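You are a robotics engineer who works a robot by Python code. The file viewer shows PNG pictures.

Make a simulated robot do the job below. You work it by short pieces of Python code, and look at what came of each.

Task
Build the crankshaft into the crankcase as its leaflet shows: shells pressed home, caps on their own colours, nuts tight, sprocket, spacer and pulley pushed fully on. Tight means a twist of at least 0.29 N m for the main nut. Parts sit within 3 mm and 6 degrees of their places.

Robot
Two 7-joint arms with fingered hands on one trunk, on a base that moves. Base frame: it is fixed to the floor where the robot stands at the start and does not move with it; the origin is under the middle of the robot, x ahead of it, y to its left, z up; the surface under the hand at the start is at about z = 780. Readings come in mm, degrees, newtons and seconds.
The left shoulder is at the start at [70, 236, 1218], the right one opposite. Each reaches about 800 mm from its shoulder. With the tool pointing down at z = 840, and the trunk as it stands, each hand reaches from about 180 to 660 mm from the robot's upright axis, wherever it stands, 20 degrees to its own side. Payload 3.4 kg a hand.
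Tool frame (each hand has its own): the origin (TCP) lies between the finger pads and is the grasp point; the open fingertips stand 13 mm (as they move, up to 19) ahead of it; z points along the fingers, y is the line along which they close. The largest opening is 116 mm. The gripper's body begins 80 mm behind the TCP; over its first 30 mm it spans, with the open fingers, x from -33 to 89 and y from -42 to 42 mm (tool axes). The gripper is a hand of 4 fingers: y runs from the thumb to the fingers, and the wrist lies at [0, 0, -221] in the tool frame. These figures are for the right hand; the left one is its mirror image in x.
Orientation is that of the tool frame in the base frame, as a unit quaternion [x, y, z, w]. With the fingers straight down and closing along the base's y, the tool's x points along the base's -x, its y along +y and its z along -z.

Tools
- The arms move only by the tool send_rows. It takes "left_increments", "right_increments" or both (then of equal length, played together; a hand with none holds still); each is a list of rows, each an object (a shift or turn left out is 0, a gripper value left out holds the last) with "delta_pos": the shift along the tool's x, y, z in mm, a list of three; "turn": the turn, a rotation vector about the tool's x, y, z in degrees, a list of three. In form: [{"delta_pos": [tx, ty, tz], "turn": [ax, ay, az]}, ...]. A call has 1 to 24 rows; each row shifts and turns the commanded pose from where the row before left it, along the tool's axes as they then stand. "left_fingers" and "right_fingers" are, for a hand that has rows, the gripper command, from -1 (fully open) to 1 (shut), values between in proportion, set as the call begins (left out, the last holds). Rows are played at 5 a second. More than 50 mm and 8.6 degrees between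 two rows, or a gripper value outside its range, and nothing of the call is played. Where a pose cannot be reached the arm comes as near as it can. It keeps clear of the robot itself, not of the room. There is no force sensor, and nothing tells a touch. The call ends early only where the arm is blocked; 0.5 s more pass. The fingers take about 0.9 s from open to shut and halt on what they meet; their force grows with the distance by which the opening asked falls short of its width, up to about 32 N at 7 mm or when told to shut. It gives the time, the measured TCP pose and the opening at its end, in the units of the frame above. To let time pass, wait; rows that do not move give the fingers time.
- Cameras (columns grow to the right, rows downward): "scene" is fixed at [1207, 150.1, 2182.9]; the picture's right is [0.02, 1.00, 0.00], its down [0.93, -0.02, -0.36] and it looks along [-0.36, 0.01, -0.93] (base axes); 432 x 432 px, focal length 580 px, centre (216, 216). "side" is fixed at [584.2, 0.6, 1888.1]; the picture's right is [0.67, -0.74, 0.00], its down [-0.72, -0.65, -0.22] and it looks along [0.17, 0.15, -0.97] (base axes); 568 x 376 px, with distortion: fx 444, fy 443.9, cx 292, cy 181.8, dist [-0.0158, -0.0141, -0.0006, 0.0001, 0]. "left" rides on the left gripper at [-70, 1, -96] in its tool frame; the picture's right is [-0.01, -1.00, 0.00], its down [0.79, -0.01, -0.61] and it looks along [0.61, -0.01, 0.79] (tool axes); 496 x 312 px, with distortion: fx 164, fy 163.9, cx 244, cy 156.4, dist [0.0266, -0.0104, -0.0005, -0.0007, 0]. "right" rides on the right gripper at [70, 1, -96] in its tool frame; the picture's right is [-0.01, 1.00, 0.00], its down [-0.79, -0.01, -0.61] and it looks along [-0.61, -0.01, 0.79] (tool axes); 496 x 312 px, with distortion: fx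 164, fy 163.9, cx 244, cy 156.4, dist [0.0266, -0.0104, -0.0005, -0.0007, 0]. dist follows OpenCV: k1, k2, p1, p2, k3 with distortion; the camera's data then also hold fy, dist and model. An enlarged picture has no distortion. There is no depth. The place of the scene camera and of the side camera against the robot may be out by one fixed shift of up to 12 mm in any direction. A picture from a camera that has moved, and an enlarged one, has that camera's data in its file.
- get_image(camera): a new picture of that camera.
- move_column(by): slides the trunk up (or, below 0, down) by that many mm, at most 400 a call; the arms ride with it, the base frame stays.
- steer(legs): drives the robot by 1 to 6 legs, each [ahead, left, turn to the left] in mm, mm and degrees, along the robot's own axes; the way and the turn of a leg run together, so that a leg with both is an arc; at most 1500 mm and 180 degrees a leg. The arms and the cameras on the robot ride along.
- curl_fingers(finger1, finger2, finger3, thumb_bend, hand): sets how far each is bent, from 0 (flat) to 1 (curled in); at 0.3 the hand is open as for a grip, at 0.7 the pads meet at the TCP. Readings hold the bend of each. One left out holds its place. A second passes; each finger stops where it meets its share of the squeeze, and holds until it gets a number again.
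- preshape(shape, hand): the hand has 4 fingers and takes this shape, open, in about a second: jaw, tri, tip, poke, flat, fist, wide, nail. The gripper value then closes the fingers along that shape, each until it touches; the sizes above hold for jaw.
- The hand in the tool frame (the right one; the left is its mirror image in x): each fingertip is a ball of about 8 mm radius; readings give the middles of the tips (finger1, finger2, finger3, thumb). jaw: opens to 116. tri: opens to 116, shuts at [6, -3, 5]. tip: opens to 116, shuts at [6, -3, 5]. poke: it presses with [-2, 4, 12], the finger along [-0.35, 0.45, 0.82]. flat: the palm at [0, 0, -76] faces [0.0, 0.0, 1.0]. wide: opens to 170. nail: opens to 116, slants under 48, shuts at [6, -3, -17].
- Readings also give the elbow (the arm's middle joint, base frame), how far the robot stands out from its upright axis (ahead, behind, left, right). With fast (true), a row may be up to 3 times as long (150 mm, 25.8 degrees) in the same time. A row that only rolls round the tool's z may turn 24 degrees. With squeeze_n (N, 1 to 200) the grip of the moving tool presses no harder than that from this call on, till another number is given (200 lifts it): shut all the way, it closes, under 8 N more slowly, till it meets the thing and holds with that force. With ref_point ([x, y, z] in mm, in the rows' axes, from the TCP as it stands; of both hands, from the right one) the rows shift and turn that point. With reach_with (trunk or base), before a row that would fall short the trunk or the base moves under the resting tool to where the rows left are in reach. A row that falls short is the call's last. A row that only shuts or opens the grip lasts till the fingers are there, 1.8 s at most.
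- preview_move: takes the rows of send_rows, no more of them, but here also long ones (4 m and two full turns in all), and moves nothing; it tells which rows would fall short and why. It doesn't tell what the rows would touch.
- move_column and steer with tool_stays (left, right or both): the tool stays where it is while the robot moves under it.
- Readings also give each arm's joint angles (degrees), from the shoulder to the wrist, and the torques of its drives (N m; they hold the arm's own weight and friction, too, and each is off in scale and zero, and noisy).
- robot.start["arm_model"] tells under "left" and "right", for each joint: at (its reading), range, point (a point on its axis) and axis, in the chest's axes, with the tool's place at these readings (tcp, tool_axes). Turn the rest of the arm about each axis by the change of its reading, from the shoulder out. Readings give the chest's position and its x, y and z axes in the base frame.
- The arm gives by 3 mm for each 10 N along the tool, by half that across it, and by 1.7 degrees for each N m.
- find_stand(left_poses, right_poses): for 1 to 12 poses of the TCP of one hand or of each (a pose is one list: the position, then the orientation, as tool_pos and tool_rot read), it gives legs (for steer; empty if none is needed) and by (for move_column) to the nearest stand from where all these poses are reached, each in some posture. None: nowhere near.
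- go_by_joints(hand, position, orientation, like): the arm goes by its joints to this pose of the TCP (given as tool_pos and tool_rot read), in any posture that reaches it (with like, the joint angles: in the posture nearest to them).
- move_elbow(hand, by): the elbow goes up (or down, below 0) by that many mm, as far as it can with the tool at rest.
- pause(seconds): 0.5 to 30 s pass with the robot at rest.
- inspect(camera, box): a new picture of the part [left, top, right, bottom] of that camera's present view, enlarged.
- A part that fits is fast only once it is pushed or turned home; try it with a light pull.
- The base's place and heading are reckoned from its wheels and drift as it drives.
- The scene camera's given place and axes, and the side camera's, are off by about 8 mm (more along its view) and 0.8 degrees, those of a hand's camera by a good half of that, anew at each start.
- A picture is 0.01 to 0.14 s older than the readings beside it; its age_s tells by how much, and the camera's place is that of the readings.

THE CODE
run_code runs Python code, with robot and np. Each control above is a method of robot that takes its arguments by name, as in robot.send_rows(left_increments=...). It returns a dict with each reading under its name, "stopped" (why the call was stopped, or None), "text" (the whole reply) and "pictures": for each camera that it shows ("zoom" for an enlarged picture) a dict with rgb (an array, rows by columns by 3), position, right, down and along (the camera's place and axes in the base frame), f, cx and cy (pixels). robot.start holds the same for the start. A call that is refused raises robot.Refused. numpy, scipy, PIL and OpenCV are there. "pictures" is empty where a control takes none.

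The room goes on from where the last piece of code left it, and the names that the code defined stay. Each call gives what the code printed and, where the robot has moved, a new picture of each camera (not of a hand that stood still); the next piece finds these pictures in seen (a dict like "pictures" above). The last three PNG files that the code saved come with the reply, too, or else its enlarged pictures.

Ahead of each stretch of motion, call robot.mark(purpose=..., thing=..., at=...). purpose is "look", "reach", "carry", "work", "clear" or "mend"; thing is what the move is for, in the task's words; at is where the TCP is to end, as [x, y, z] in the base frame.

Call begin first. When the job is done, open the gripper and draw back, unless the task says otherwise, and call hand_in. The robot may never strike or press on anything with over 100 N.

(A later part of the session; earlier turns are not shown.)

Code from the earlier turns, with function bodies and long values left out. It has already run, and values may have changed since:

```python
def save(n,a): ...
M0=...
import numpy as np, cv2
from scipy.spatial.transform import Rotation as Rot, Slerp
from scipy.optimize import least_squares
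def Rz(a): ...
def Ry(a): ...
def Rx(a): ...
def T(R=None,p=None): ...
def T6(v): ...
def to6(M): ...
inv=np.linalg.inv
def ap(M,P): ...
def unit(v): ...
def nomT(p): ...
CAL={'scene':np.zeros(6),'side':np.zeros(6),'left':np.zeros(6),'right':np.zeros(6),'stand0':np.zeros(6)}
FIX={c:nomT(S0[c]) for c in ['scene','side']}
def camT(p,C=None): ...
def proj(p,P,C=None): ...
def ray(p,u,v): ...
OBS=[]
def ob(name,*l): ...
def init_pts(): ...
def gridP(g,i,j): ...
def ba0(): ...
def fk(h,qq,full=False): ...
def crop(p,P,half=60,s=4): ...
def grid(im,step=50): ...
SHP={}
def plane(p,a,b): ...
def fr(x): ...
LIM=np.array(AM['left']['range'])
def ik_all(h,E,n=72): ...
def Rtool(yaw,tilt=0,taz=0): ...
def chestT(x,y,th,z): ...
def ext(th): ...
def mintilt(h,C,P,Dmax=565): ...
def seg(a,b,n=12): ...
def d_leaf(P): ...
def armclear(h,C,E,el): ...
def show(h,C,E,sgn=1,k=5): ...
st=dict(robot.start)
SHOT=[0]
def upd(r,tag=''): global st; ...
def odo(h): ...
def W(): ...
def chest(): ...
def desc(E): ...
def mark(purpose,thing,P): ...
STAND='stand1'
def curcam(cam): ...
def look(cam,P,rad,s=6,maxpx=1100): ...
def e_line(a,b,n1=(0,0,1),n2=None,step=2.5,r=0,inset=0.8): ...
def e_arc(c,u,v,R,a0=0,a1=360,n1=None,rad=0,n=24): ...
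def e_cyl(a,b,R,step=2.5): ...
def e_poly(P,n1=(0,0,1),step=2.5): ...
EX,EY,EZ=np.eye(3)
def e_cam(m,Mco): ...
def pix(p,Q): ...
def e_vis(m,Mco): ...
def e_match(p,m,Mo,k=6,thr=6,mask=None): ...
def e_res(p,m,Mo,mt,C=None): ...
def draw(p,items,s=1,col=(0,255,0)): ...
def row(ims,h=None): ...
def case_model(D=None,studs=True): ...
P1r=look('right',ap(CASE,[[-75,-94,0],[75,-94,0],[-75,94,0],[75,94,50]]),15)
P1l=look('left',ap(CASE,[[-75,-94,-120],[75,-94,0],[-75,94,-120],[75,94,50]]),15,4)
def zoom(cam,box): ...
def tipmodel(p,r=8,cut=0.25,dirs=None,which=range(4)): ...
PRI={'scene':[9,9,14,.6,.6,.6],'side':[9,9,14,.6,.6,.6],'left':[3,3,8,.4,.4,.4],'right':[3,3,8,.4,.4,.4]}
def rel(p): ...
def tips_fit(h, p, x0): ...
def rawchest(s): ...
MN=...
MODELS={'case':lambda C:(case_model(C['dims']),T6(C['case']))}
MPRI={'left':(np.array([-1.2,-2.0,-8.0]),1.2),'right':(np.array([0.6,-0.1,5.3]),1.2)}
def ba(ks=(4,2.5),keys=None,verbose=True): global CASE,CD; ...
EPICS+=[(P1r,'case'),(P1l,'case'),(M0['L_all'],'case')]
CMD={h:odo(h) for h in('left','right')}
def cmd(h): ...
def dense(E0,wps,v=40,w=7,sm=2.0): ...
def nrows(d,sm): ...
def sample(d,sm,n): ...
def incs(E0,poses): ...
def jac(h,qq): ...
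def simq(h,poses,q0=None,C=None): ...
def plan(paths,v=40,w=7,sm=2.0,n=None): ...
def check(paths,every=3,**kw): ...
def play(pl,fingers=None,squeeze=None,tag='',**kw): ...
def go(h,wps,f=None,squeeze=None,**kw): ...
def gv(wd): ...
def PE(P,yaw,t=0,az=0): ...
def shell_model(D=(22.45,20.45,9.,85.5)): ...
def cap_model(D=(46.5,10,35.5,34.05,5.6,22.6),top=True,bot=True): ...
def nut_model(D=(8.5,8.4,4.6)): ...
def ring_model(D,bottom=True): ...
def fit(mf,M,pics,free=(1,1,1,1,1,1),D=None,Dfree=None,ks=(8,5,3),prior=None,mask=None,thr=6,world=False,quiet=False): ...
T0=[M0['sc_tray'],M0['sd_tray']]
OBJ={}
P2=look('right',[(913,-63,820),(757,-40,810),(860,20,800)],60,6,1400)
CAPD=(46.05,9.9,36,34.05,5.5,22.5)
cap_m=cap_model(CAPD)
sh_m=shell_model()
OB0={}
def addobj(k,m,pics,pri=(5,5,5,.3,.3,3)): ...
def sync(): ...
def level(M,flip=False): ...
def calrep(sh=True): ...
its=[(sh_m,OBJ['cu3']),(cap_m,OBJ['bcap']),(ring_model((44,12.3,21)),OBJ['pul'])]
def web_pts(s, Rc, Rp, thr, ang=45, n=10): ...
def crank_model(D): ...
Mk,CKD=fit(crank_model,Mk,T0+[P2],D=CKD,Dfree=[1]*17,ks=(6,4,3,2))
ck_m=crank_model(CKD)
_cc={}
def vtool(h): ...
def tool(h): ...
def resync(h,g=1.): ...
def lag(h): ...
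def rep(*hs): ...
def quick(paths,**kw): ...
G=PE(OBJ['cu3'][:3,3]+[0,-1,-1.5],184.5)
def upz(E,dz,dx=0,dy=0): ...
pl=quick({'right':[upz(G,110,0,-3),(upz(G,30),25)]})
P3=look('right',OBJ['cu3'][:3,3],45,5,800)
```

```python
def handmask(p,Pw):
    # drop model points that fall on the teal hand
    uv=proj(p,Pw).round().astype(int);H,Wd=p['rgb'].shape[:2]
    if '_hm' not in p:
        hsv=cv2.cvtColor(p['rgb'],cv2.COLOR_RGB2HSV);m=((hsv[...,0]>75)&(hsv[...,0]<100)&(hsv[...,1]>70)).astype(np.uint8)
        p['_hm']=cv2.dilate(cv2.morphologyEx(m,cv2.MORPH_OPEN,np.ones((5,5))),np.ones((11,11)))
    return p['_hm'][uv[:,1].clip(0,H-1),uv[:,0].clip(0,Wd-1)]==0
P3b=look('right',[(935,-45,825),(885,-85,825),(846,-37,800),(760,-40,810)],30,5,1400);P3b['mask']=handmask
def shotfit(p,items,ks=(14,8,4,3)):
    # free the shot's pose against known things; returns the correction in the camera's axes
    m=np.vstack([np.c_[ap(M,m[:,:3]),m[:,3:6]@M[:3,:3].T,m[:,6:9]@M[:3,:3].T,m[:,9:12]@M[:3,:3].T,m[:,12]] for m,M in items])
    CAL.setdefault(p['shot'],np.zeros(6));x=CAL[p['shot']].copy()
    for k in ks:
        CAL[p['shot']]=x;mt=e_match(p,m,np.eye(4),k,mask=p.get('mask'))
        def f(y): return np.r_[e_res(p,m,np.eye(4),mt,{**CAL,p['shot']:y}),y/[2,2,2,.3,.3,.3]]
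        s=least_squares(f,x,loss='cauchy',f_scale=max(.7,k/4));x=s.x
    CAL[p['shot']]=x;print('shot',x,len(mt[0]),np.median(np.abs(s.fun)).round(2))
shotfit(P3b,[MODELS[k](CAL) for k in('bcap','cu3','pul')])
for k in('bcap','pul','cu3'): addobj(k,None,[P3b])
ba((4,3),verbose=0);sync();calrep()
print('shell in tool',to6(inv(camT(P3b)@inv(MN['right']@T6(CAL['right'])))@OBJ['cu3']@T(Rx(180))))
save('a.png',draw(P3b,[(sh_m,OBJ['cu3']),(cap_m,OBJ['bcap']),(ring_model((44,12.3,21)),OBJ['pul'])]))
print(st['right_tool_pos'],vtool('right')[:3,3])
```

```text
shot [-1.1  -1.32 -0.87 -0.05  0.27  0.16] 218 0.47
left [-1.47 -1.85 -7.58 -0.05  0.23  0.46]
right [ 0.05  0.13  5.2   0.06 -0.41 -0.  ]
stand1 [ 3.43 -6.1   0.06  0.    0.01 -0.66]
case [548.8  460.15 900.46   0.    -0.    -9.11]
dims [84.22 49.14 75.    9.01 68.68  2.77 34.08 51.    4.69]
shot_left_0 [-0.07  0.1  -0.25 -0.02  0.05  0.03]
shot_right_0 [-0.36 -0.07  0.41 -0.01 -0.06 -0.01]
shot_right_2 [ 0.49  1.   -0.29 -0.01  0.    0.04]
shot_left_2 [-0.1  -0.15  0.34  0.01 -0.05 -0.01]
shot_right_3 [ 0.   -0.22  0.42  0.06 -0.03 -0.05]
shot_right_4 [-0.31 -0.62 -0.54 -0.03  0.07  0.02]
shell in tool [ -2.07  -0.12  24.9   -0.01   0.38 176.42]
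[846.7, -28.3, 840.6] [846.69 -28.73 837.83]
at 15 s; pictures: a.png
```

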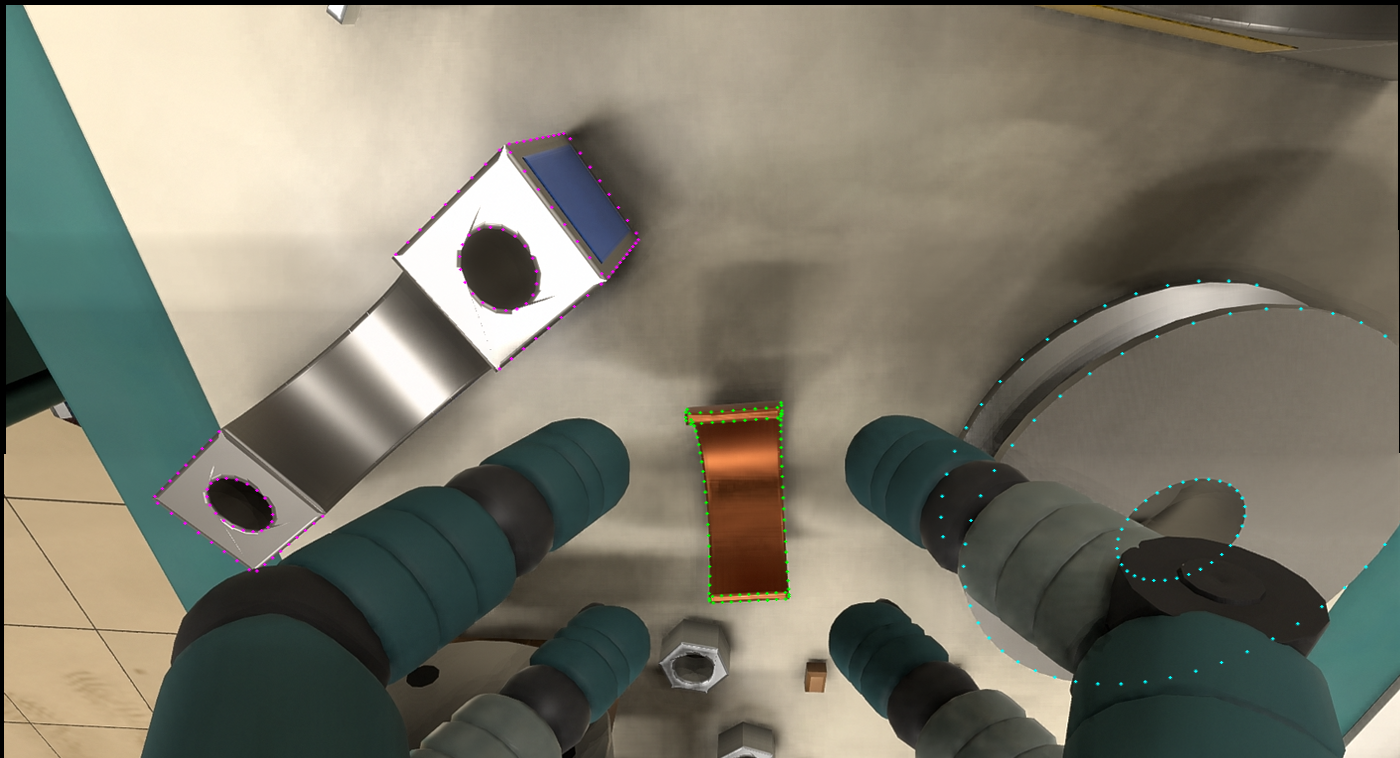

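```python
def avgT(A,B,g=.5): return A@T6(g*to6(inv(A)@B))
def setnom(p,E):
    M=E@MN[p['cam']];p['position']=M[:3,3];p['right'],p['down'],p['along']=M[:3,0],M[:3,1],M[:3,2]
def vtool(h):
    key=(h,SHOT[0],'a')
    if key not in _cc: _cc[key]=avgT(nomT(zoom(h,[240,150,260,163]))@inv(MN[h]),odo(h))
    return _cc[key]
for p in [M0['L_all'],M0['R_all'],P1r,P1l,P2,P3b]: setnom(p,avgT(nomT(p)@inv(MN[p['cam']]),p['odo']))
_look=look
def look(cam,P,rad,s=6,maxpx=1100):
    p=_look(cam,P,rad,s,maxpx)
    if cam not in FIX: setnom(p,vtool(cam));p['mask']=handmask
    return p
def MC_(h): return MN[h]@T6(CAL[h])
def vis(p): return camT(p)@inv(MC_(p['cam']))
def trust(p): CMD[p['cam']]=inv(W())@vis(p)
ba((3,3),verbose=0);sync();calrep()
print(desc(vis(P3b)),'| cmd',desc(cmd('right')))
trust(P3b)
G=PE(OBJ['cu3'][:3,3]+[0,-.7,-1.5],185)
go('right',[(G,10)],sm=1);rep('right')
P4=look('right',OBJ['cu3'][:3,3],40,5,700);save('a.png',draw(P4,[(sh_m,OBJ['cu3'])]))
```

```text
left [-1.55 -1.67 -7.69 -0.02  0.24  0.42]
right [-0.41  0.43  5.66  0.1  -0.4  -0.05]
stand1 [ 2.33 -5.98 -0.08 -0.01  0.01 -0.6 ]
case [548.14 460.73 900.63   0.     0.01  -9.05]
dims [84.23 49.09 75.    9.05 68.62  2.74 34.06 51.    4.67]
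shot_left_0 [-0.06  0.32 -0.05 -0.04  0.04  0.04]
shot_right_0 [-0.54  0.32  0.48 -0.06 -0.09  0.01]
shot_right_2 [ 0.26  0.61 -0.04 -0.01 -0.06  0.06]
shot_left_2 [-0.15 -0.3   0.1   0.04 -0.03 -0.02]
shot_right_3 [ 0.28 -0.01 -0.26  0.06  0.04 -0.03]
shot_right_4 [-0.36 -0.71 -0.01  0.02  0.09 -0.05]
[845.78 -37.68 838.76] yaw 184.3 tilt 0.2 az -3 | cmd [846.21 -37.58 841.17] yaw 184.6 tilt 0.0 az -94
right [847.35 -36.45 812.41] yaw 185.1 tilt 0.1 az 176 w 34.1 q [  56   83 -147   52    3   34  -23] elbow [ 664.   20. 1270.] leaf 185 lag [ 0.57 -1.02 -1.28 -0.09 -0.01 -0.1 ] t 15.9 cz 1318.9
at 16 s; pictures: scene, right, side, a.png
```

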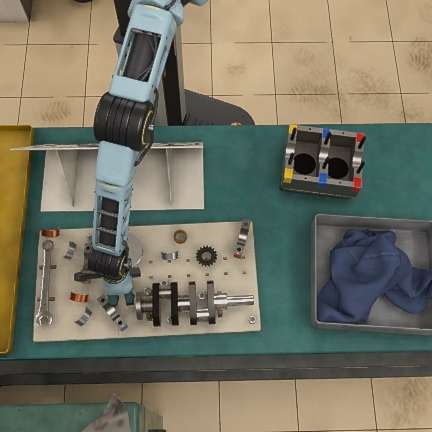

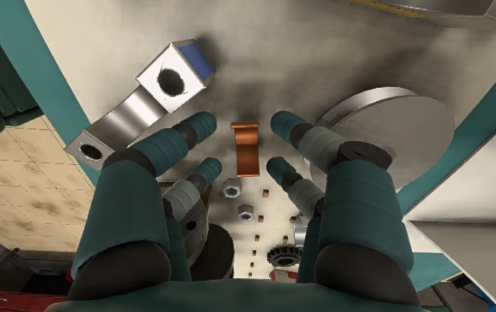

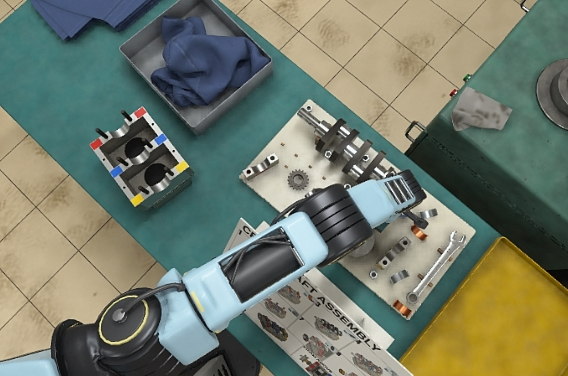

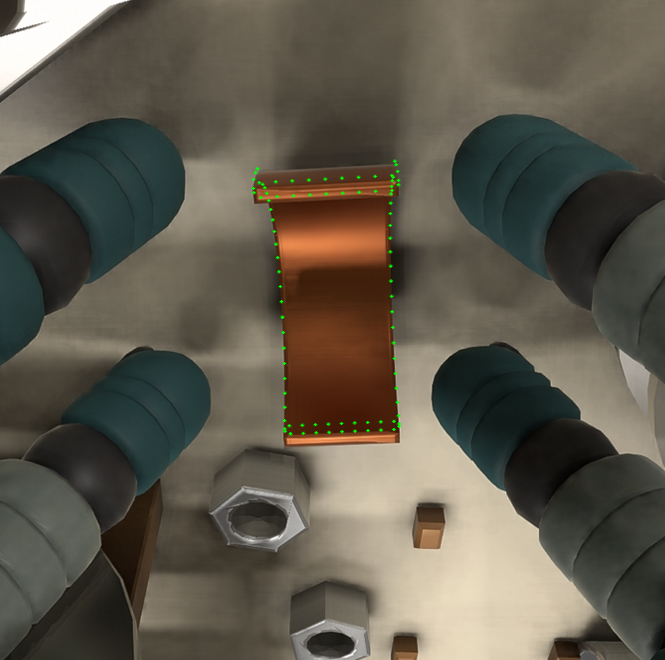

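```python
P4b=look('right',[(935,-45,825),(885,-85,825),(846,-37,800),(760,-40,810)],30,4,1400)
shotfit(P4b,[MODELS[k](CAL) for k in('bcap','cu3','pul')])
for k in('bcap','pul','cu3'): addobj(k,None,[P4b])
print(desc(vis(P4b)),'cmd',desc(cmd('right')));print('shell in tool',to6(inv(vis(P4b))@OBJ['cu3']@T(Rx(180)@Rz(180))))
def grip(h,f,squeeze=None,n=1): return play({h:[cmd(h)]*n},{h:f},squeeze)
d=inv(vis(P4b))@OBJ['cu3']
if np.abs(d[:3,3]-[0,0,-1.5]).max()<2.2:
    grip('right',1,8);rep('right');print(st['right_fingertips'])
    P5=look('right',OBJ['cu3'][:3,3],40,5,700);save('a.png',draw(P5,[(sh_m,OBJ['cu3'])]))
```

```text
shot [-0.09 -1.57  0.58 -0.39  0.05 -0.09] 195 0.29
[847.38 -36.72 811.45] yaw 185.2 tilt 0.4 az 104 cmd [846.29 -35.97 811.13] yaw 185.0 tilt 0.0 az -178
shell in tool [-1.55  0.96 -1.16  0.16  2.95 -2.71]
right [847.42 -36.24 812.18] yaw 185.2 tilt 0.1 az -133 w 9.9 q [  56   83 -147   53    2   34  -23] elbow [ 664.   20. 1270.] leaf 185 lag [ 0.36 -1.11 -1.05 -0.05  0.05 -0.16] t 17.4 cz 1318.9
[[19.3, 5.2, 2.1], [-19.0, 5.9, 2.1], [-18.7, -8.2, 1.9], [18.6, -7.5, 2.0]]
at 18 s; pictures: scene, right, side, a.png
```

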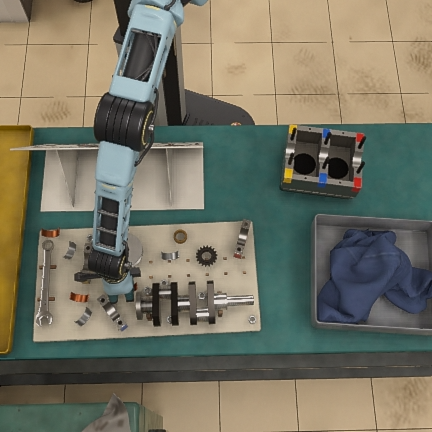

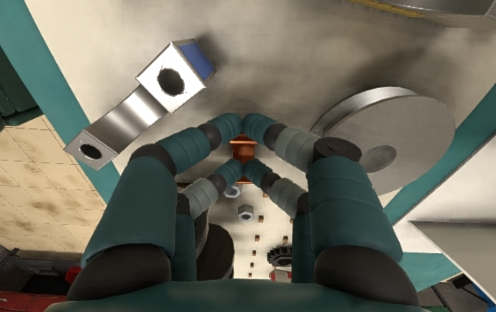

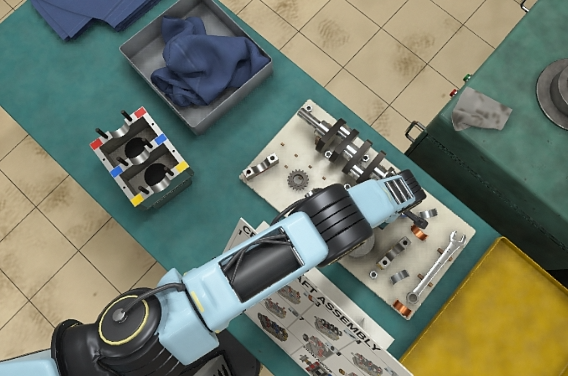

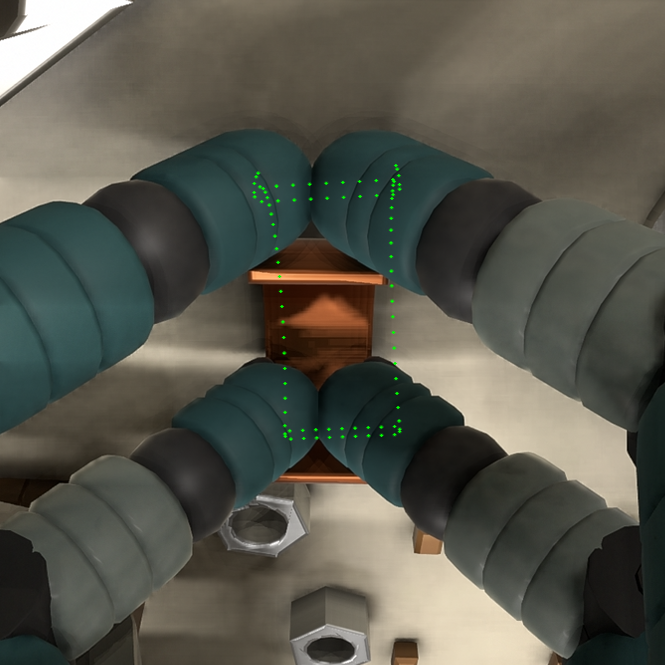

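```python
Pc=OBJ['cu3'][:3,3]+[0,8,0]
ps=[look('scene',Pc,55),look('side',Pc,55),look('right',Pc,32,6)]
save('a.png',row([p['rgb'] for p in ps],640))
print(st['right_bend'],st['right_grip_width'],st['right_joint torques'])
```

```text
[0.71, 0.71, 0.71, 0.67] 9.9 [1.68, 7.5, 0.16, -3.86, 0.06, 0.03, 0.07]
at 18 s; pictures: a.png
```

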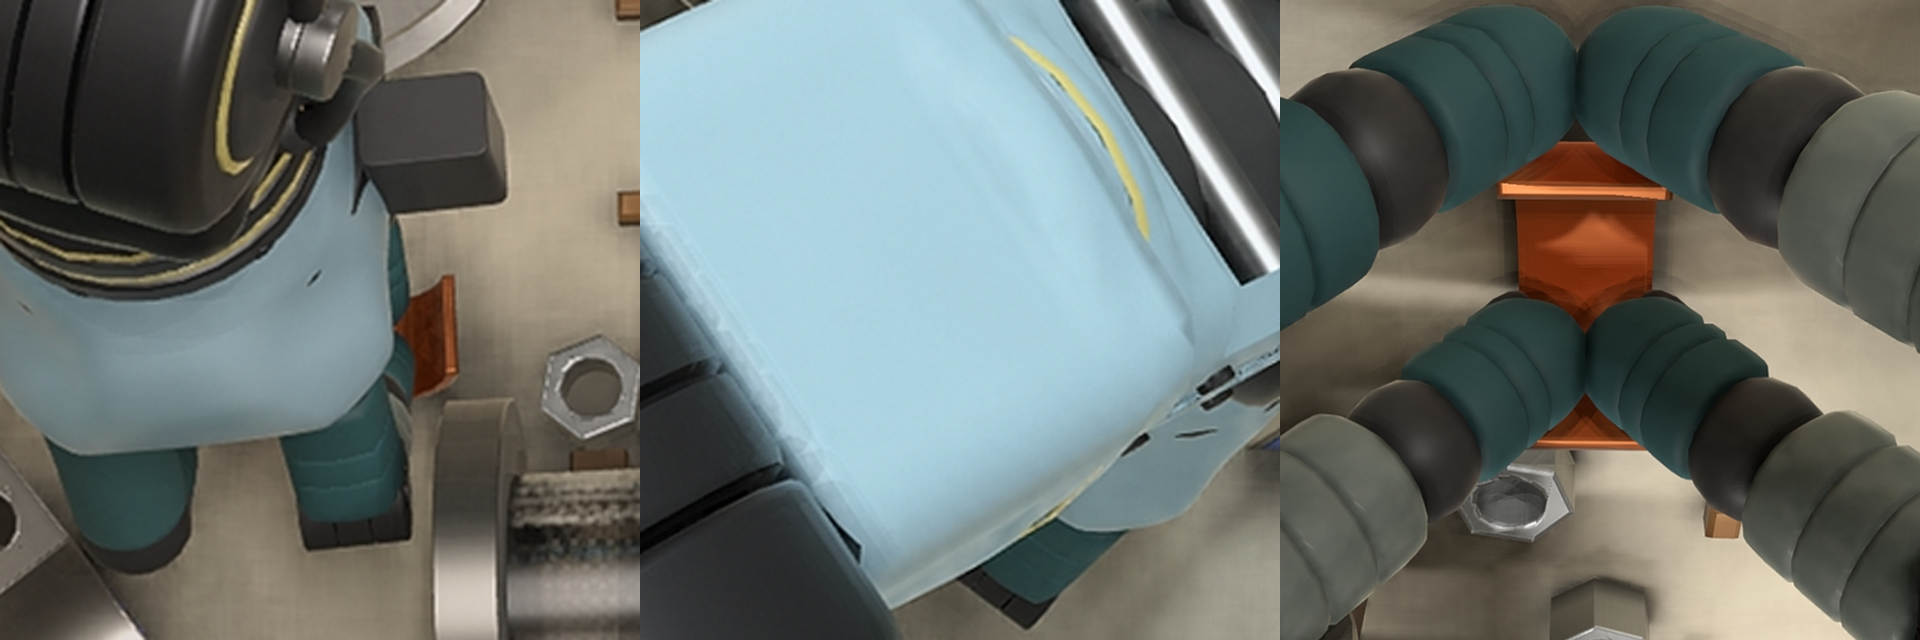

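```python
mark('mend','copper bearing shell',cmd('right')[:3,3]+[0,0,95])
grip('right',gv(30),5)
E=cmd('right')
go('right',[(upz(E,25),15),upz(E,95,-5,-4)]);
r=upd(robot.preshape(shape='nail',hand='right'));rep('right');print(st['right_fingertips'],st['right_bend'])
ps=[look('scene',tool('right')[:3,3],110,5),look('right',tool('right')[:3,3],110,2.2)]
save('a.png',row([p['rgb'] for p in ps],640))
```

```text
right [840.95 -37.6  908.87] yaw 185.1 tilt 0.1 az -152 w 115.2 q [  51  110 -113   75  -49   40    6] elbow [ 628.  -56. 1351.] leaf 228 lag [-2.39  0.13 -2.74 -0.12  0.05 -0.07] t 20.9 cz 1315.7
[[19.1, 64.7, 4.6], [-18.8, 63.9, 4.8], [-18.9, -63.4, 5.9], [20.0, -65.1, 4.9]] [0.31, 0.31, 0.31, 0.3]
at 21 s; pictures: scene, right, side, a.png
```

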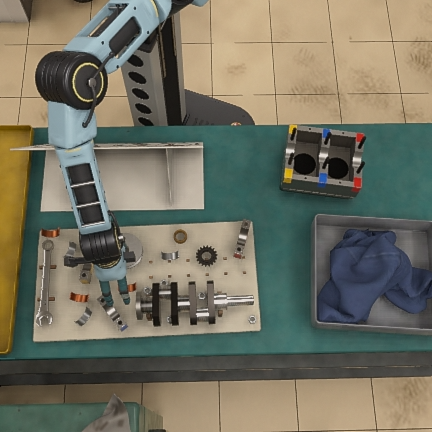

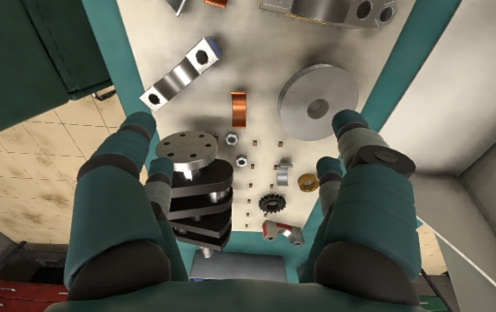

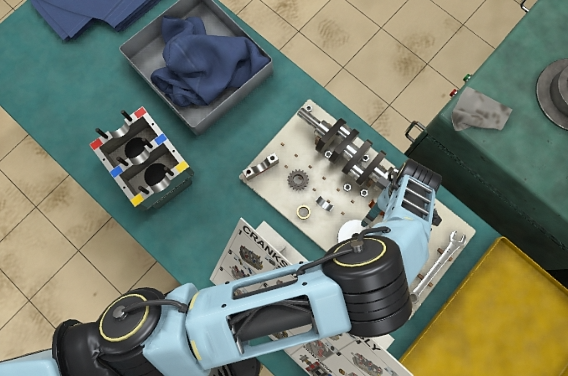

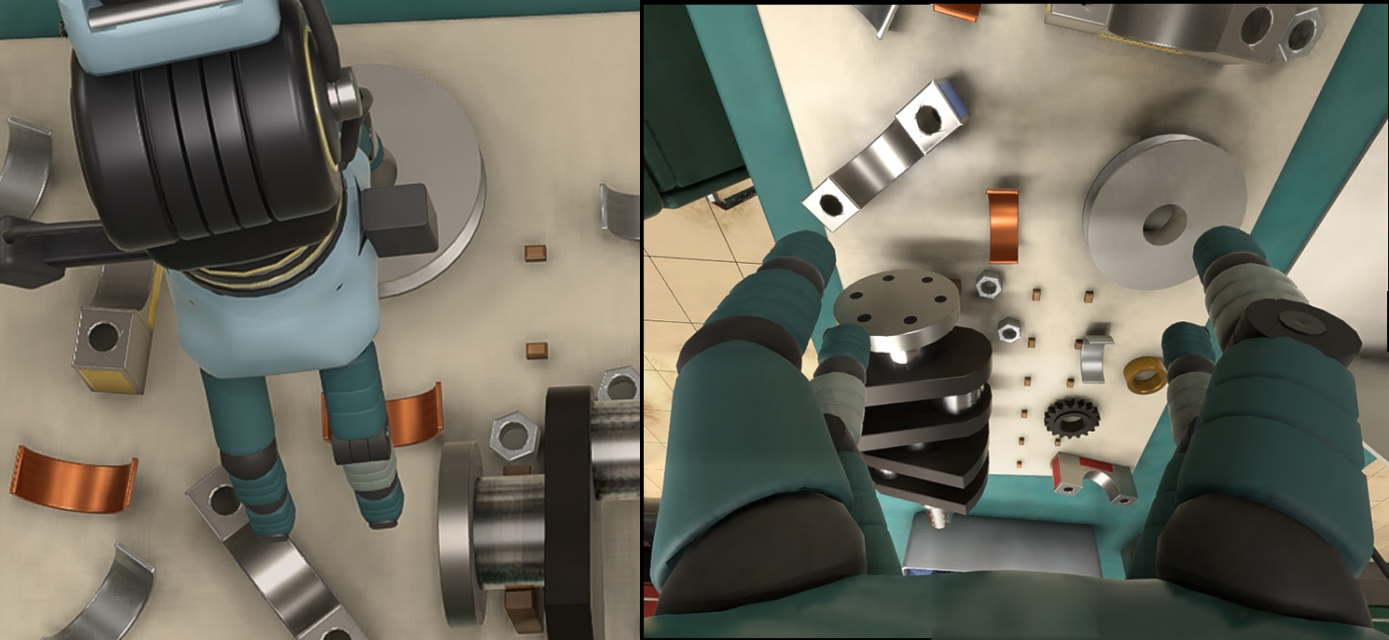

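```python
P6=look('right',[(935,-45,825),(885,-85,825),(846,-37,800),(730,-40,810)],30,5,1400)
shotfit(P6,[MODELS[k](CAL) for k in('bcap','pul')]+[(ck_m,OBJ['crank'])])
for k in('bcap','pul'): addobj(k,None,[P6])
print(desc(vis(P6)),'cmd',desc(cmd('right')))
ps=[P6,look('scene',OBJ['cu3'][:3,3],45)]
CU3=fit(sh_m,OBJ['cu3']@T(None,[3,0,0]),[P6],(1,1,0,0,1,1),ks=(20,10,5,3),prior=[10,10,1,1,2,5]);print(to6(CU3))
save('a.png',draw(crop(P6,CU3[:3,3],130,2),[(sh_m,CU3)]))
trust(P6)
mark('reach','copper bearing shell',CU3[:3,3])
go('right',[(PE(CU3[:3,3]+[0,-3,65],186),10)],gv(28));rep('right');print(st['right_fingertips'],st['right_bend'])
ps=[look('scene',tool('right')[:3,3],110,5),look('right',tool('right')[:3,3],110,2.2)]
save('b.png',row([p['rgb'] for p in ps],640))
```

```text
shot [ 0.06 -1.49 -0.03 -0.23  0.   -0.14] 164 0.36
[840.96 -38.44 908.27] yaw 185.2 tilt 0.2 az 105 cmd [841.29 -39.97 906.13] yaw 185.0 tilt 0.0 az -175
  fit [ 4.41 -2.91 -5.36 -3.65] sd [0.07 0.04 0.44 0.16] n [88] med [0.19]
[848.15 -27.54 812.3    2.29  -2.18  94.25]
right [849.53 -31.32 877.53] yaw 185.5 tilt 0.2 az -173 w 28.1 q [  54  102 -120   67  -42   38    1] elbow [ 641.  -36. 1324.] leaf 217 lag [ 0.92 -1.29 -0.22 -0.21  0.01  0.46] t 22.8 cz 1315.7
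[[19.1, 22.5, -16.5], [-19.2, 21.2, -17.5], [-19.3, -22.4, -16.8], [18.6, -21.8, -17.5]] [0.64, 0.64, 0.65, 0.48]
at 23 s; pictures: scene, right, side, a.png, b.png
```

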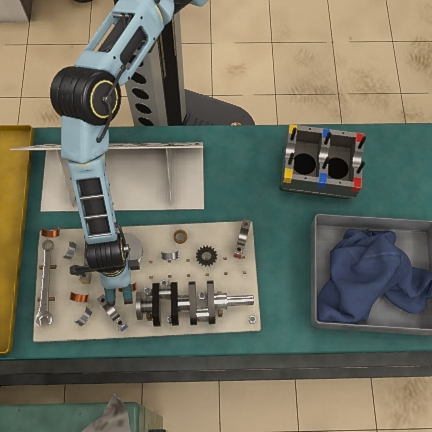

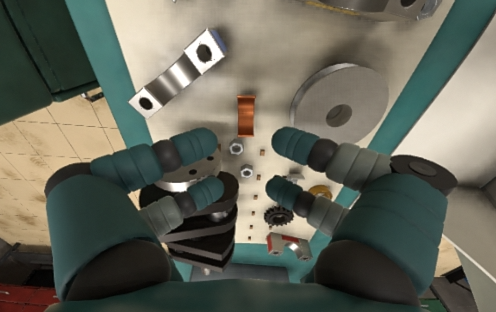

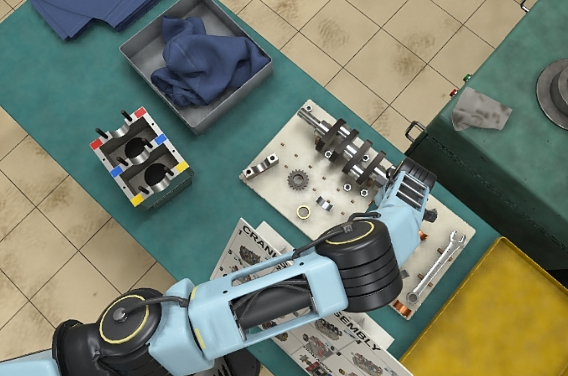

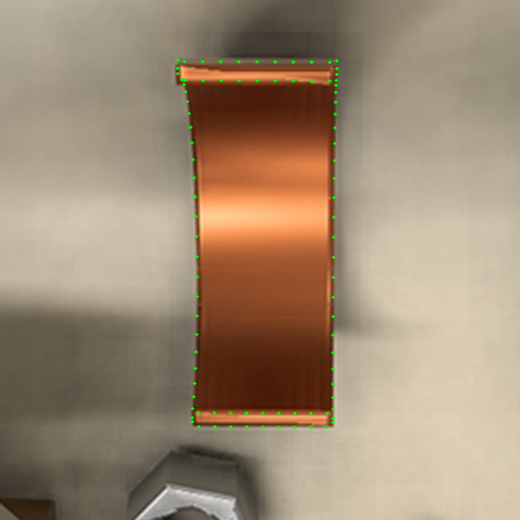

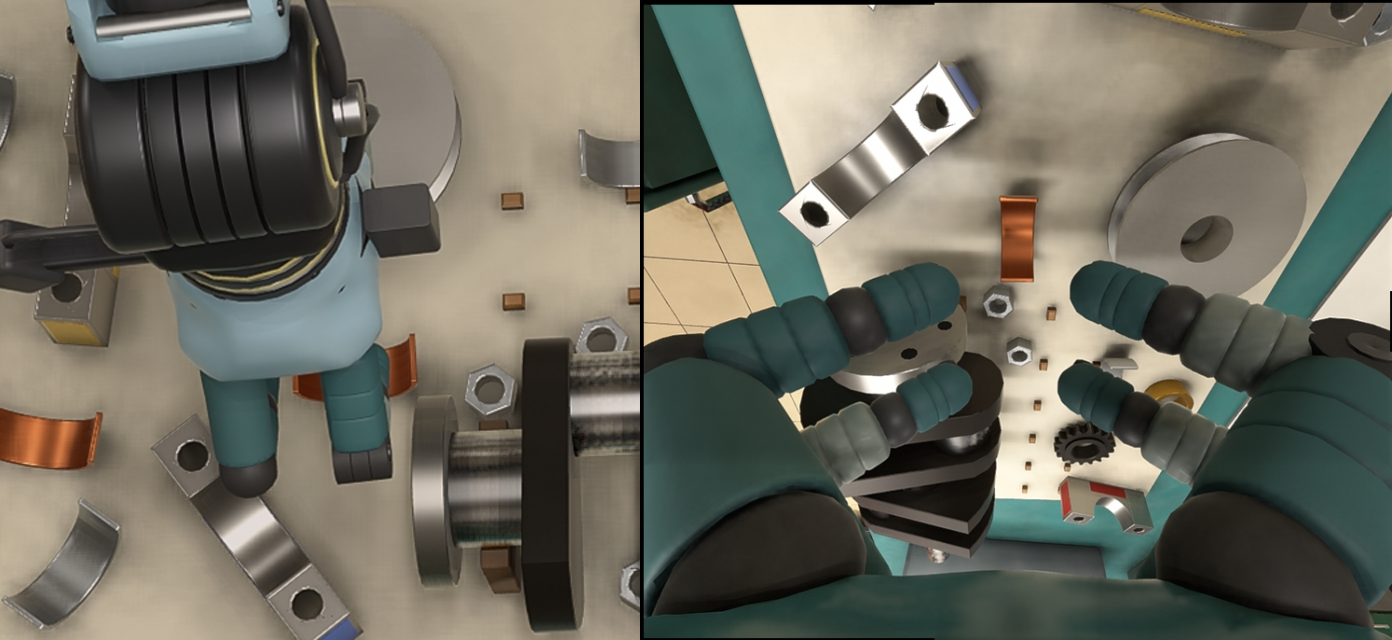

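```python
def tcrop(p,c,half=70,s=4,E=None):
    E=camT(p)@inv(MC_(p['cam'])) if E is None else E
    q=crop(p,ap(E,c),half,s);q['odo']=p['odo'];q['tips']=p['tips']
    m=np.vstack([e_cyl([0,0,0],[0,0,1],0)[:0]]+[tipmodel({**q,'odo':nomT(q)@inv(MC_(p['cam']))},8,-2)])
    return grid(draw(q,[(m,E)]))
save('a.png',np.hstack([tcrop(P4,P4['tips'][2]),tcrop(P4,P4['tips'][1]),tcrop(P5,[-19,0,2],90,3.112)[:560]]))
pa=look('right',ap(tool('right'),[[19,22,-17],[-19,-22,-17],[19,-22,-17],[-19,22,-17]]),25,6,1000)
Z1=crop(M0['sd_all'],ap(T(Rot.from_quat(robot.start['left_tool_rot']).as_matrix(),robot.start['left_tool_pos']),[0,-66,0]),60,5)
Z2=crop(M0['sc_all'],ap(T(Rot.from_quat(robot.start['right_tool_rot']).as_matrix(),robot.start['right_tool_pos']),[0,66,0]),50,6)
Er=T(Rot.from_quat(robot.start['right_tool_rot']).as_matrix(),robot.start['right_tool_pos']);El=T(Rot.from_quat(robot.start['left_tool_rot']).as_matrix(),robot.start['left_tool_pos'])
def balls(p,E,tips,r=8):
    o=ap(inv(E),camT(p)[:3,3]);l=[]
    for c in tips:
        v=unit(np.array(c)-o);u=unit(np.cross(v,EY+.01));l.append(e_arc(c,u,np.cross(v,u),r,n=30,n1=-v))
    return np.vstack(l),E
save('b.png',row([draw(Z1,[balls(Z1,El,robot.start['left_fingertips'])]),draw(Z2,[balls(Z2,Er,robot.start['right_fingertips'])]),draw(pa,[balls(pa,vis(pa),pa['tips'])])],560))
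```

```text
at 23 s; pictures: a.png, b.png
```

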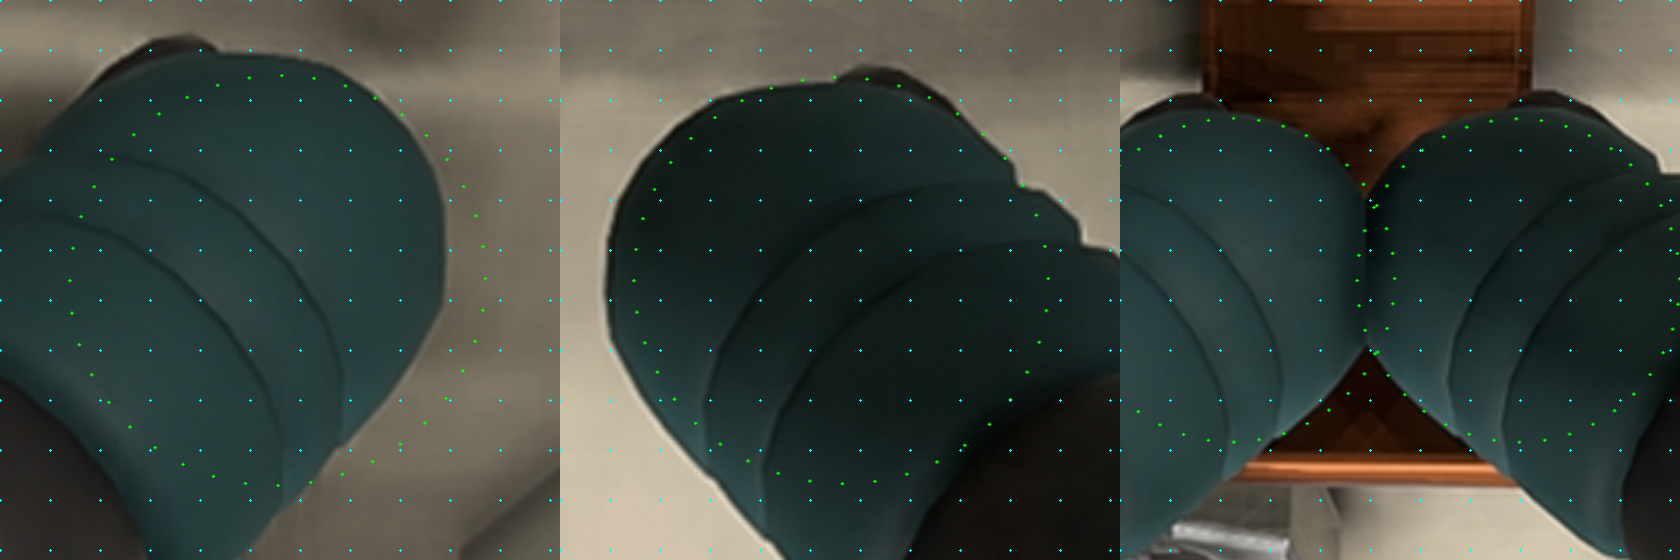

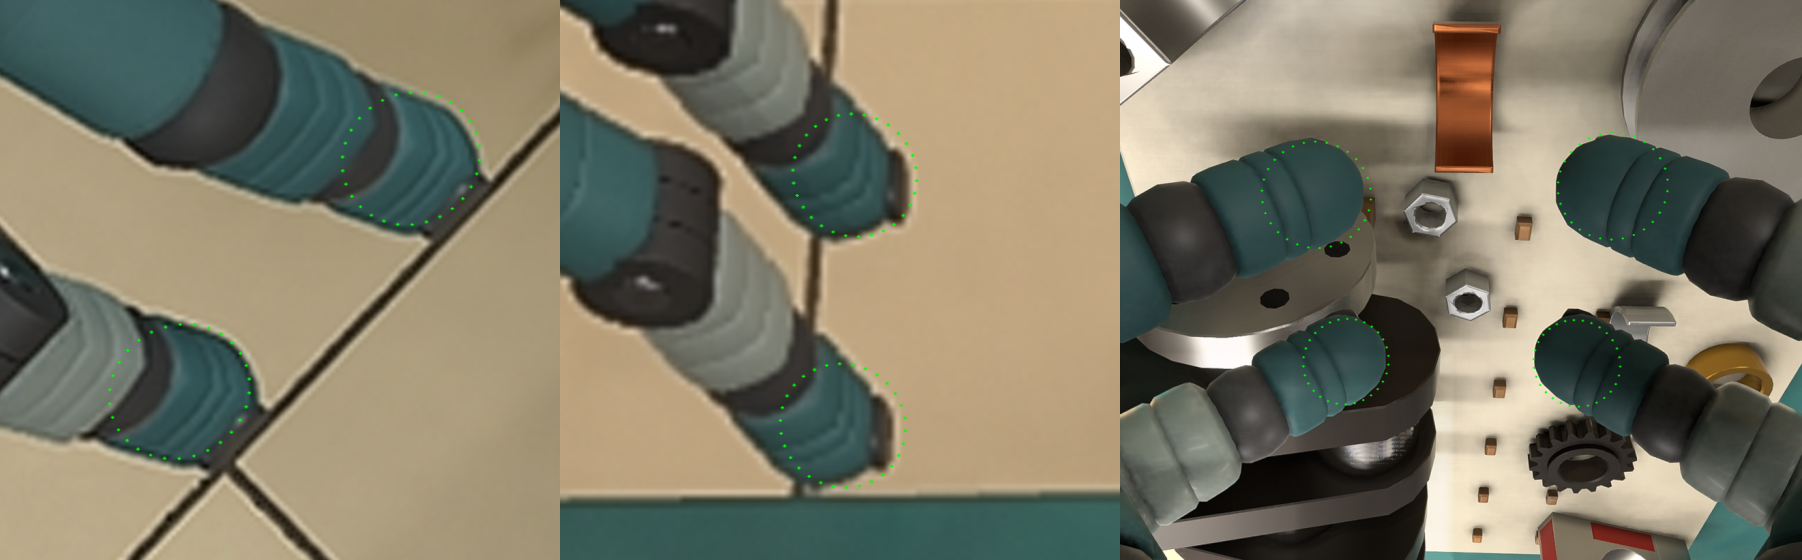

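```python
def onx(p,u,v,x):
    M=MC_(p['cam']);d=M[:3,:3]@[(u-p['cx'])/p['f'],(v-p['cy'])/p['f'],1];return M[:3,3]+d*(x-M[0,3])/d[0]
print(P3b['rgb'].shape,P3b['tips'])
print('jaw34 DIP',onx(P3b,497,520,19),onx(P3b,975,517,19),onx(P3b,512,707,-19),onx(P3b,935,700,-19),'PIP',onx(P3b,1225,583,30),onx(P3b,290,655,19))
print('jaw shut DIP',onx(P5,140,252,19),onx(P5,487,250,19),onx(P5,135,490,-19),onx(P5,500,492,-19))
R_=M0['R_all'];print('open DIP',onx(R_,205,552,19),onx(R_,1108,545,19),'PIP',onx(R_,1227,630,30),onx(R_,110,712,19))
p=ps[1];k=p['rgb'].shape[0]/640
print('nail28 DIP',onx(p,(857-641)*k,316*k,19),onx(p,(1173-641)*k,318*k,19),'PIP',onx(p,(1365-641)*k,345*k,30))
```

```text
(758, 1400, 3) [[ 19.9  25.2   5. ]
 [-18.9  25.4   5.8]
 [-19.1 -25.    3.6]
 [ 19.4 -25.1   5. ]]
jaw34 DIP [ 19.   -34.89 -11.18] [ 19.    32.42 -11.43] [-19.   -41.19 -11.17] [-19.    33.49  -9.92] PIP [ 30.    44.58 -42.49] [ 19.   -48.89 -39.47]
jaw shut DIP [ 19.   -21.09 -11.97] [ 19.    18.09 -12.15] [-19.   -27.21 -12.94] [-19.    23.83 -13.59]
open DIP [ 19.   -64.87 -12.08] [ 19.    62.48 -12.17] PIP [ 30.    50.61 -45.67] [ 19.   -56.83 -44.18]
nail28 DIP [ 19.   -38.37 -27.57] [ 19.    36.34 -29.2 ] PIP [ 30.    55.8  -51.34]
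at 23 s; pictures: none, as the robot has not moved
```

```python
def shell_grasp(M,lean=0,d=9.3,flip=False):
    # tool x along the chord, turned about the shell's axis by lean; tips d below the arc's centre
    return M@T(Ry(lean))@T(Ry(180) if not flip else Rx(180))@T(None,[0,0,d-5])
CU3l=level(CU3);CU3l[2,3]=812.5
G=shell_grasp(CU3l,-9);print(desc(G))
if abs(np.degrees(np.arctan2(G[1,1],G[0,1]))%360-184)>20: raise SystemExit
def back(E,d): return E@T(None,[0,0,-d])
mark('mend','copper bearing shell',G[:3,3])
go('right',[(back(G,78),10,4)],sm=1)
upd(robot.preshape(shape='jaw',hand='right'))
go('right',[(back(G,70),3),(back(G,25),15)],gv(26));rep('right');print(st['right_fingertips'])
P7=look('right',[(935,-45,825),(885,-85,825),(846,-37,800),(760,-40,810)],30,5,1400)
shotfit(P7,[MODELS[k](CAL) for k in('bcap','pul')]+[(sh_m,CU3)])
print(desc(vis(P7)),'cmd',desc(cmd('right')))
save('a.png',draw(crop(P7,CU3[:3,3],190,2),[(sh_m,CU3),balls(P7,vis(P7),P7['tips'])]))
```

```text
[848.1  -26.87 808.25] yaw 184.3 tilt 9.0 az 94
right [848.87 -32.26 832.95] yaw 184.1 tilt 8.8 az 94 w 25.9 q [  56   87 -148   52   14   41  -35] elbow [ 663.    5. 1280.] leaf 195 lag [ 1.5  -0.36 -0.24  0.01  0.24  0.15] t 28.8 cz 1317.4
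[[18.3, 20.3, 5.4], [-19.6, 20.3, 4.9], [-18.9, -21.0, 5.2], [18.6, -20.9, 5.5]]
shot [-0.4  -1.08 -1.02 -0.6   0.13 -0.  ] 199 0.33
[849.05 -32.89 833.72] yaw 184.2 tilt 9.4 az 95 cmd [848.39 -30.77 832.95] yaw 184.3 tilt 9.0 az 94
at 29 s; pictures: scene, right, side, a.png
```

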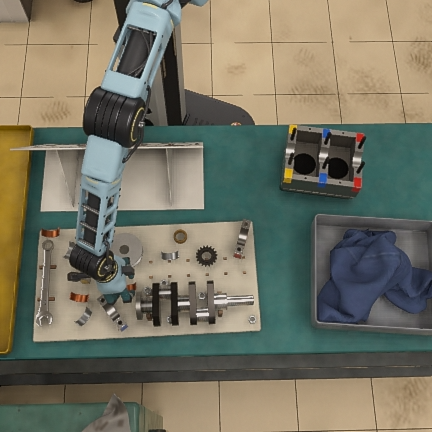

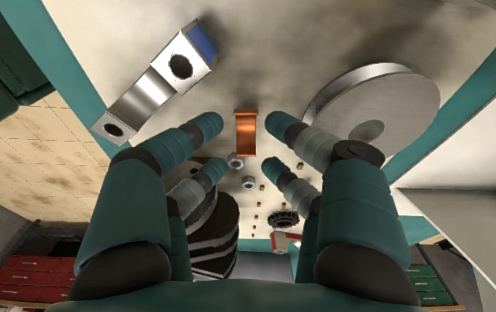

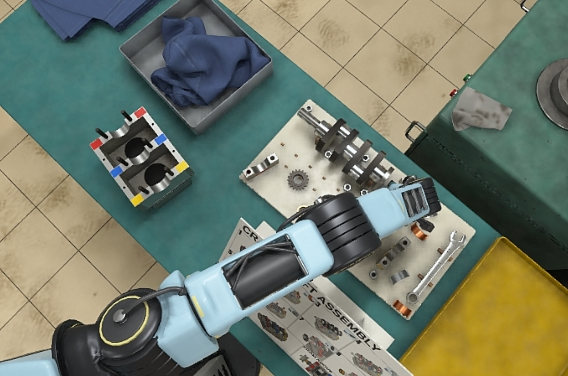

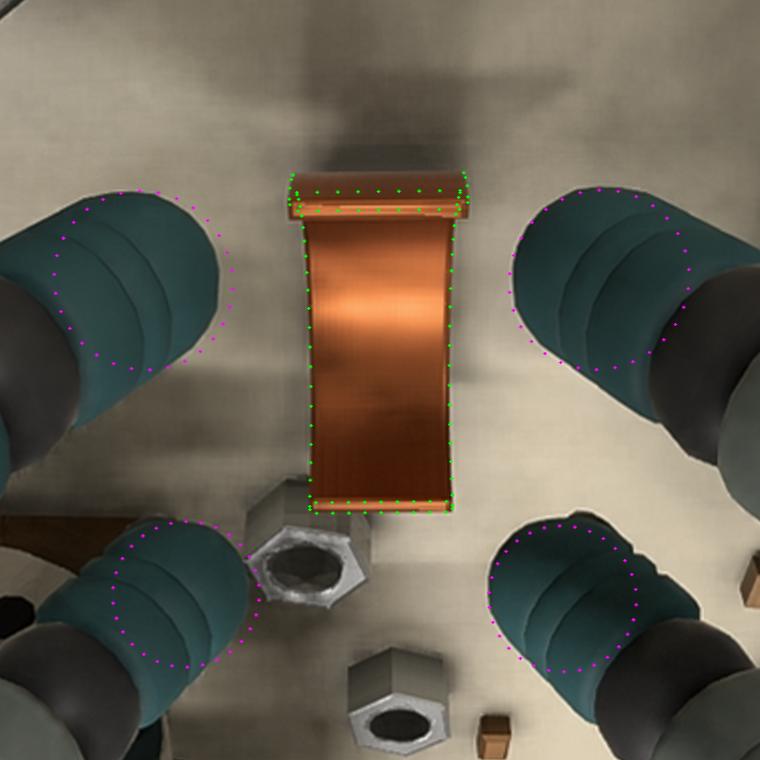

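```python
MPRI['right']=(np.array([0.5,-0.1,5.3]),np.array([.3,.6,.7]))
for k in('bcap','pul'): addobj(k,None,[P7])
OBJ['cu3b']=CU3;addobj('cu3b',sh_m,[P6,P7],(3,3,1,.3,3,3))
addobj('crank',ck_m,T0+[P2,P6],(3,3,3,.3,2,1))
ba((3,3),verbose=0);sync();calrep()
CU3l=level(OBJ['cu3b']);print(to6(OBJ['cu3b']),desc(vis(P7)))
trust(P7);G=shell_grasp(CU3l,-9)
go('right',[(G,8)],sm=1);rep('right')
P8=look('right',[(935,-45,825),(885,-85,825),(846,-37,800),(760,-40,810)],30,5,1400)
shotfit(P8,[MODELS[k](CAL) for k in('bcap','pul','cu3b')])
def tips_on(p,M):
    t=ap(inv(M)@vis(p),p['tips']);return np.c_[t,np.hypot(t[:,0],t[:,2])]
print(desc(vis(P8)),'cmd',desc(cmd('right')));print(tips_on(P8,CU3l))
save('a.png',draw(crop(P8,CU3[:3,3],190,2),[(sh_m,OBJ['cu3b']),balls(P8,vis(P8),P8['tips'])]))
```

```text
left [-2.12 -1.68 -7.69  0.    0.23  0.4 ]
right [ 0.37  0.12  5.46  0.07 -0.4  -0.04]
stand1 [ 3.12 -5.74 -0.02  0.01  0.02 -0.55]
case [548.19 461.49 900.5    0.01  -0.    -9.06]
dims [84.27 49.16 75.    9.02 68.71  2.78 34.1  51.    4.7 ]
shot_left_0 [-0.11  0.36  0.05 -0.05  0.04  0.04]
shot_right_0 [-0.76  0.33  0.54 -0.06 -0.12  0.03]
shot_right_2 [ 0.12  1.16 -0.47 -0.01 -0.03  0.07]
shot_left_2 [-0.32 -0.34 -0.    0.05 -0.04 -0.02]
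shot_right_3 [ 0.45  0.53 -0.13  0.14 -0.01  0.01]
shot_right_4 [-0.05 -0.79  0.16 -0.01 -0.   -0.06]
shot_right_5 [-0.03 -0.64  0.65  0.    0.04 -0.04]
shot_right_9 [-0.11 -0.49  0.3   0.03  0.03 -0.04]
shot_right_13 [-0.28  0.2  -0.85 -0.09  0.09  0.04]
[848.37 -27.24 812.6    1.    -0.85  94.17] [850.06 -32.11 833.67] yaw 184.2 tilt 8.9 az 95
right [848.07 -26.19 809.17] yaw 184.1 tilt 8.8 az 94 w 25.9 q [  42   81 -140   47   25   42  -38] elbow [ 662.   19. 1255.] leaf 179 lag [-0.53  0.22 -0.75 -0.03  0.22  0.04] t 30.2 cz 1315.0
shot [-0.16 -0.97  0.05 -0.09  0.15 -0.  ] 200 0.36
[847.97 -26.7  808.57] yaw 184.2 tilt 8.9 az 95 cmd [848.32 -26.57 808.35] yaw 184.2 tilt 9.0 az 94
[[-16.7   20.66 -12.14  20.65]
 [ 20.67  20.69  -5.8   21.47]
 [ 20.08 -20.61  -6.3   21.04]
 [-16.93 -20.54 -12.38  20.97]]
at 30 s; pictures: scene, right, side, a.png
```

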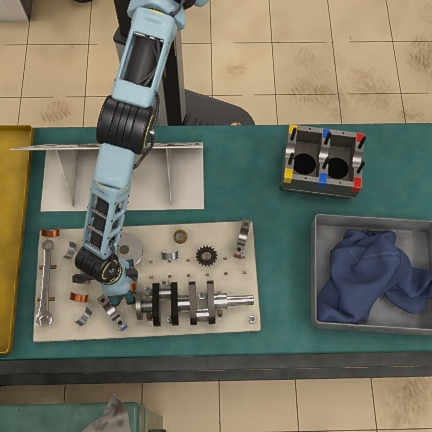

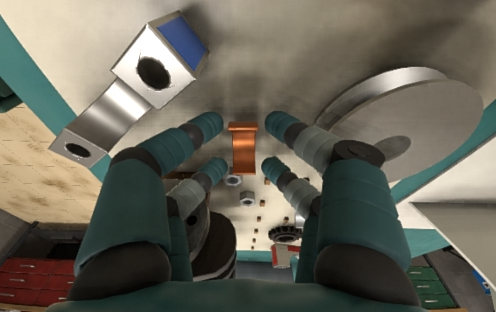

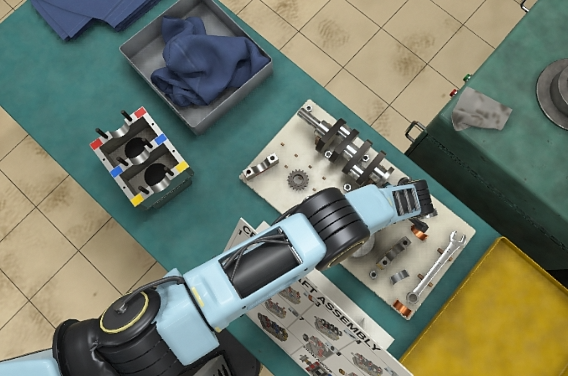

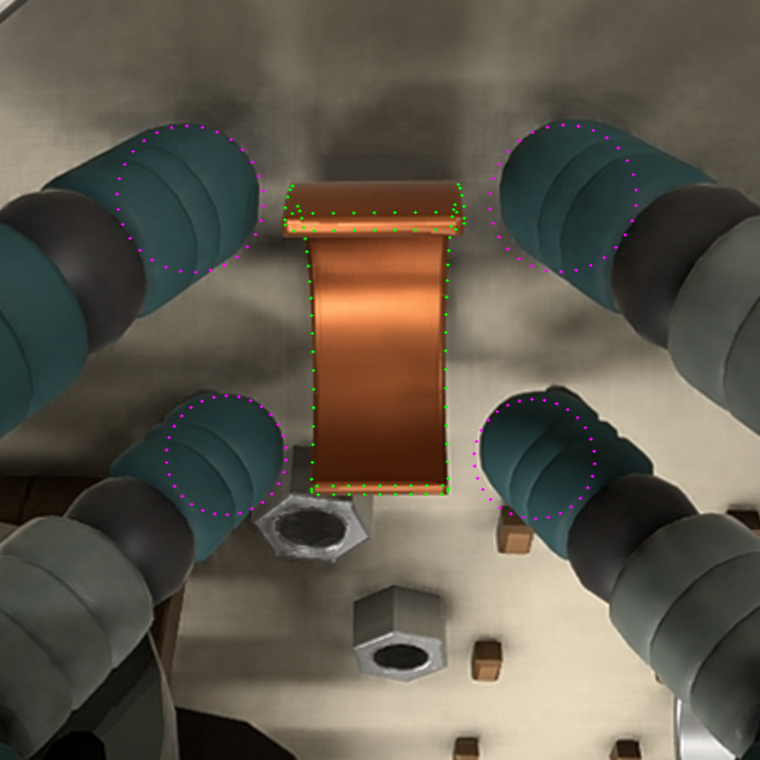

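```python
r=grip('right',1,3);rep('right');print(st['right_fingertips'],st['right_bend'])
P9=look('right',CU3[:3,3]+[0,0,-8],38,6,700);CAL[P9['shot']]=to6(inv(camT(P9))@camT(P8))
save('a.png',draw(P9,[(sh_m,OBJ['cu3b']),balls(P9,vis(P9),P9['tips'])]))
```

```text
right [848.05 -26.15 808.91] yaw 184.1 tilt 8.8 az 94 w 15.8 q [  42   81 -140   47   25   42  -38] elbow [ 658.   21. 1255.] leaf 177 lag [-0.52  0.24 -0.48 -0.02  0.23  0.05] t 31.3 cz 1315.0
[[19.2, 15.2, 5.3], [-19.0, 15.8, 4.7], [-18.5, -15.9, 5.2], [19.7, -15.8, 3.9]] [0.65, 0.65, 0.65, 0.64]
at 31 s; pictures: scene, right, side, a.png
```

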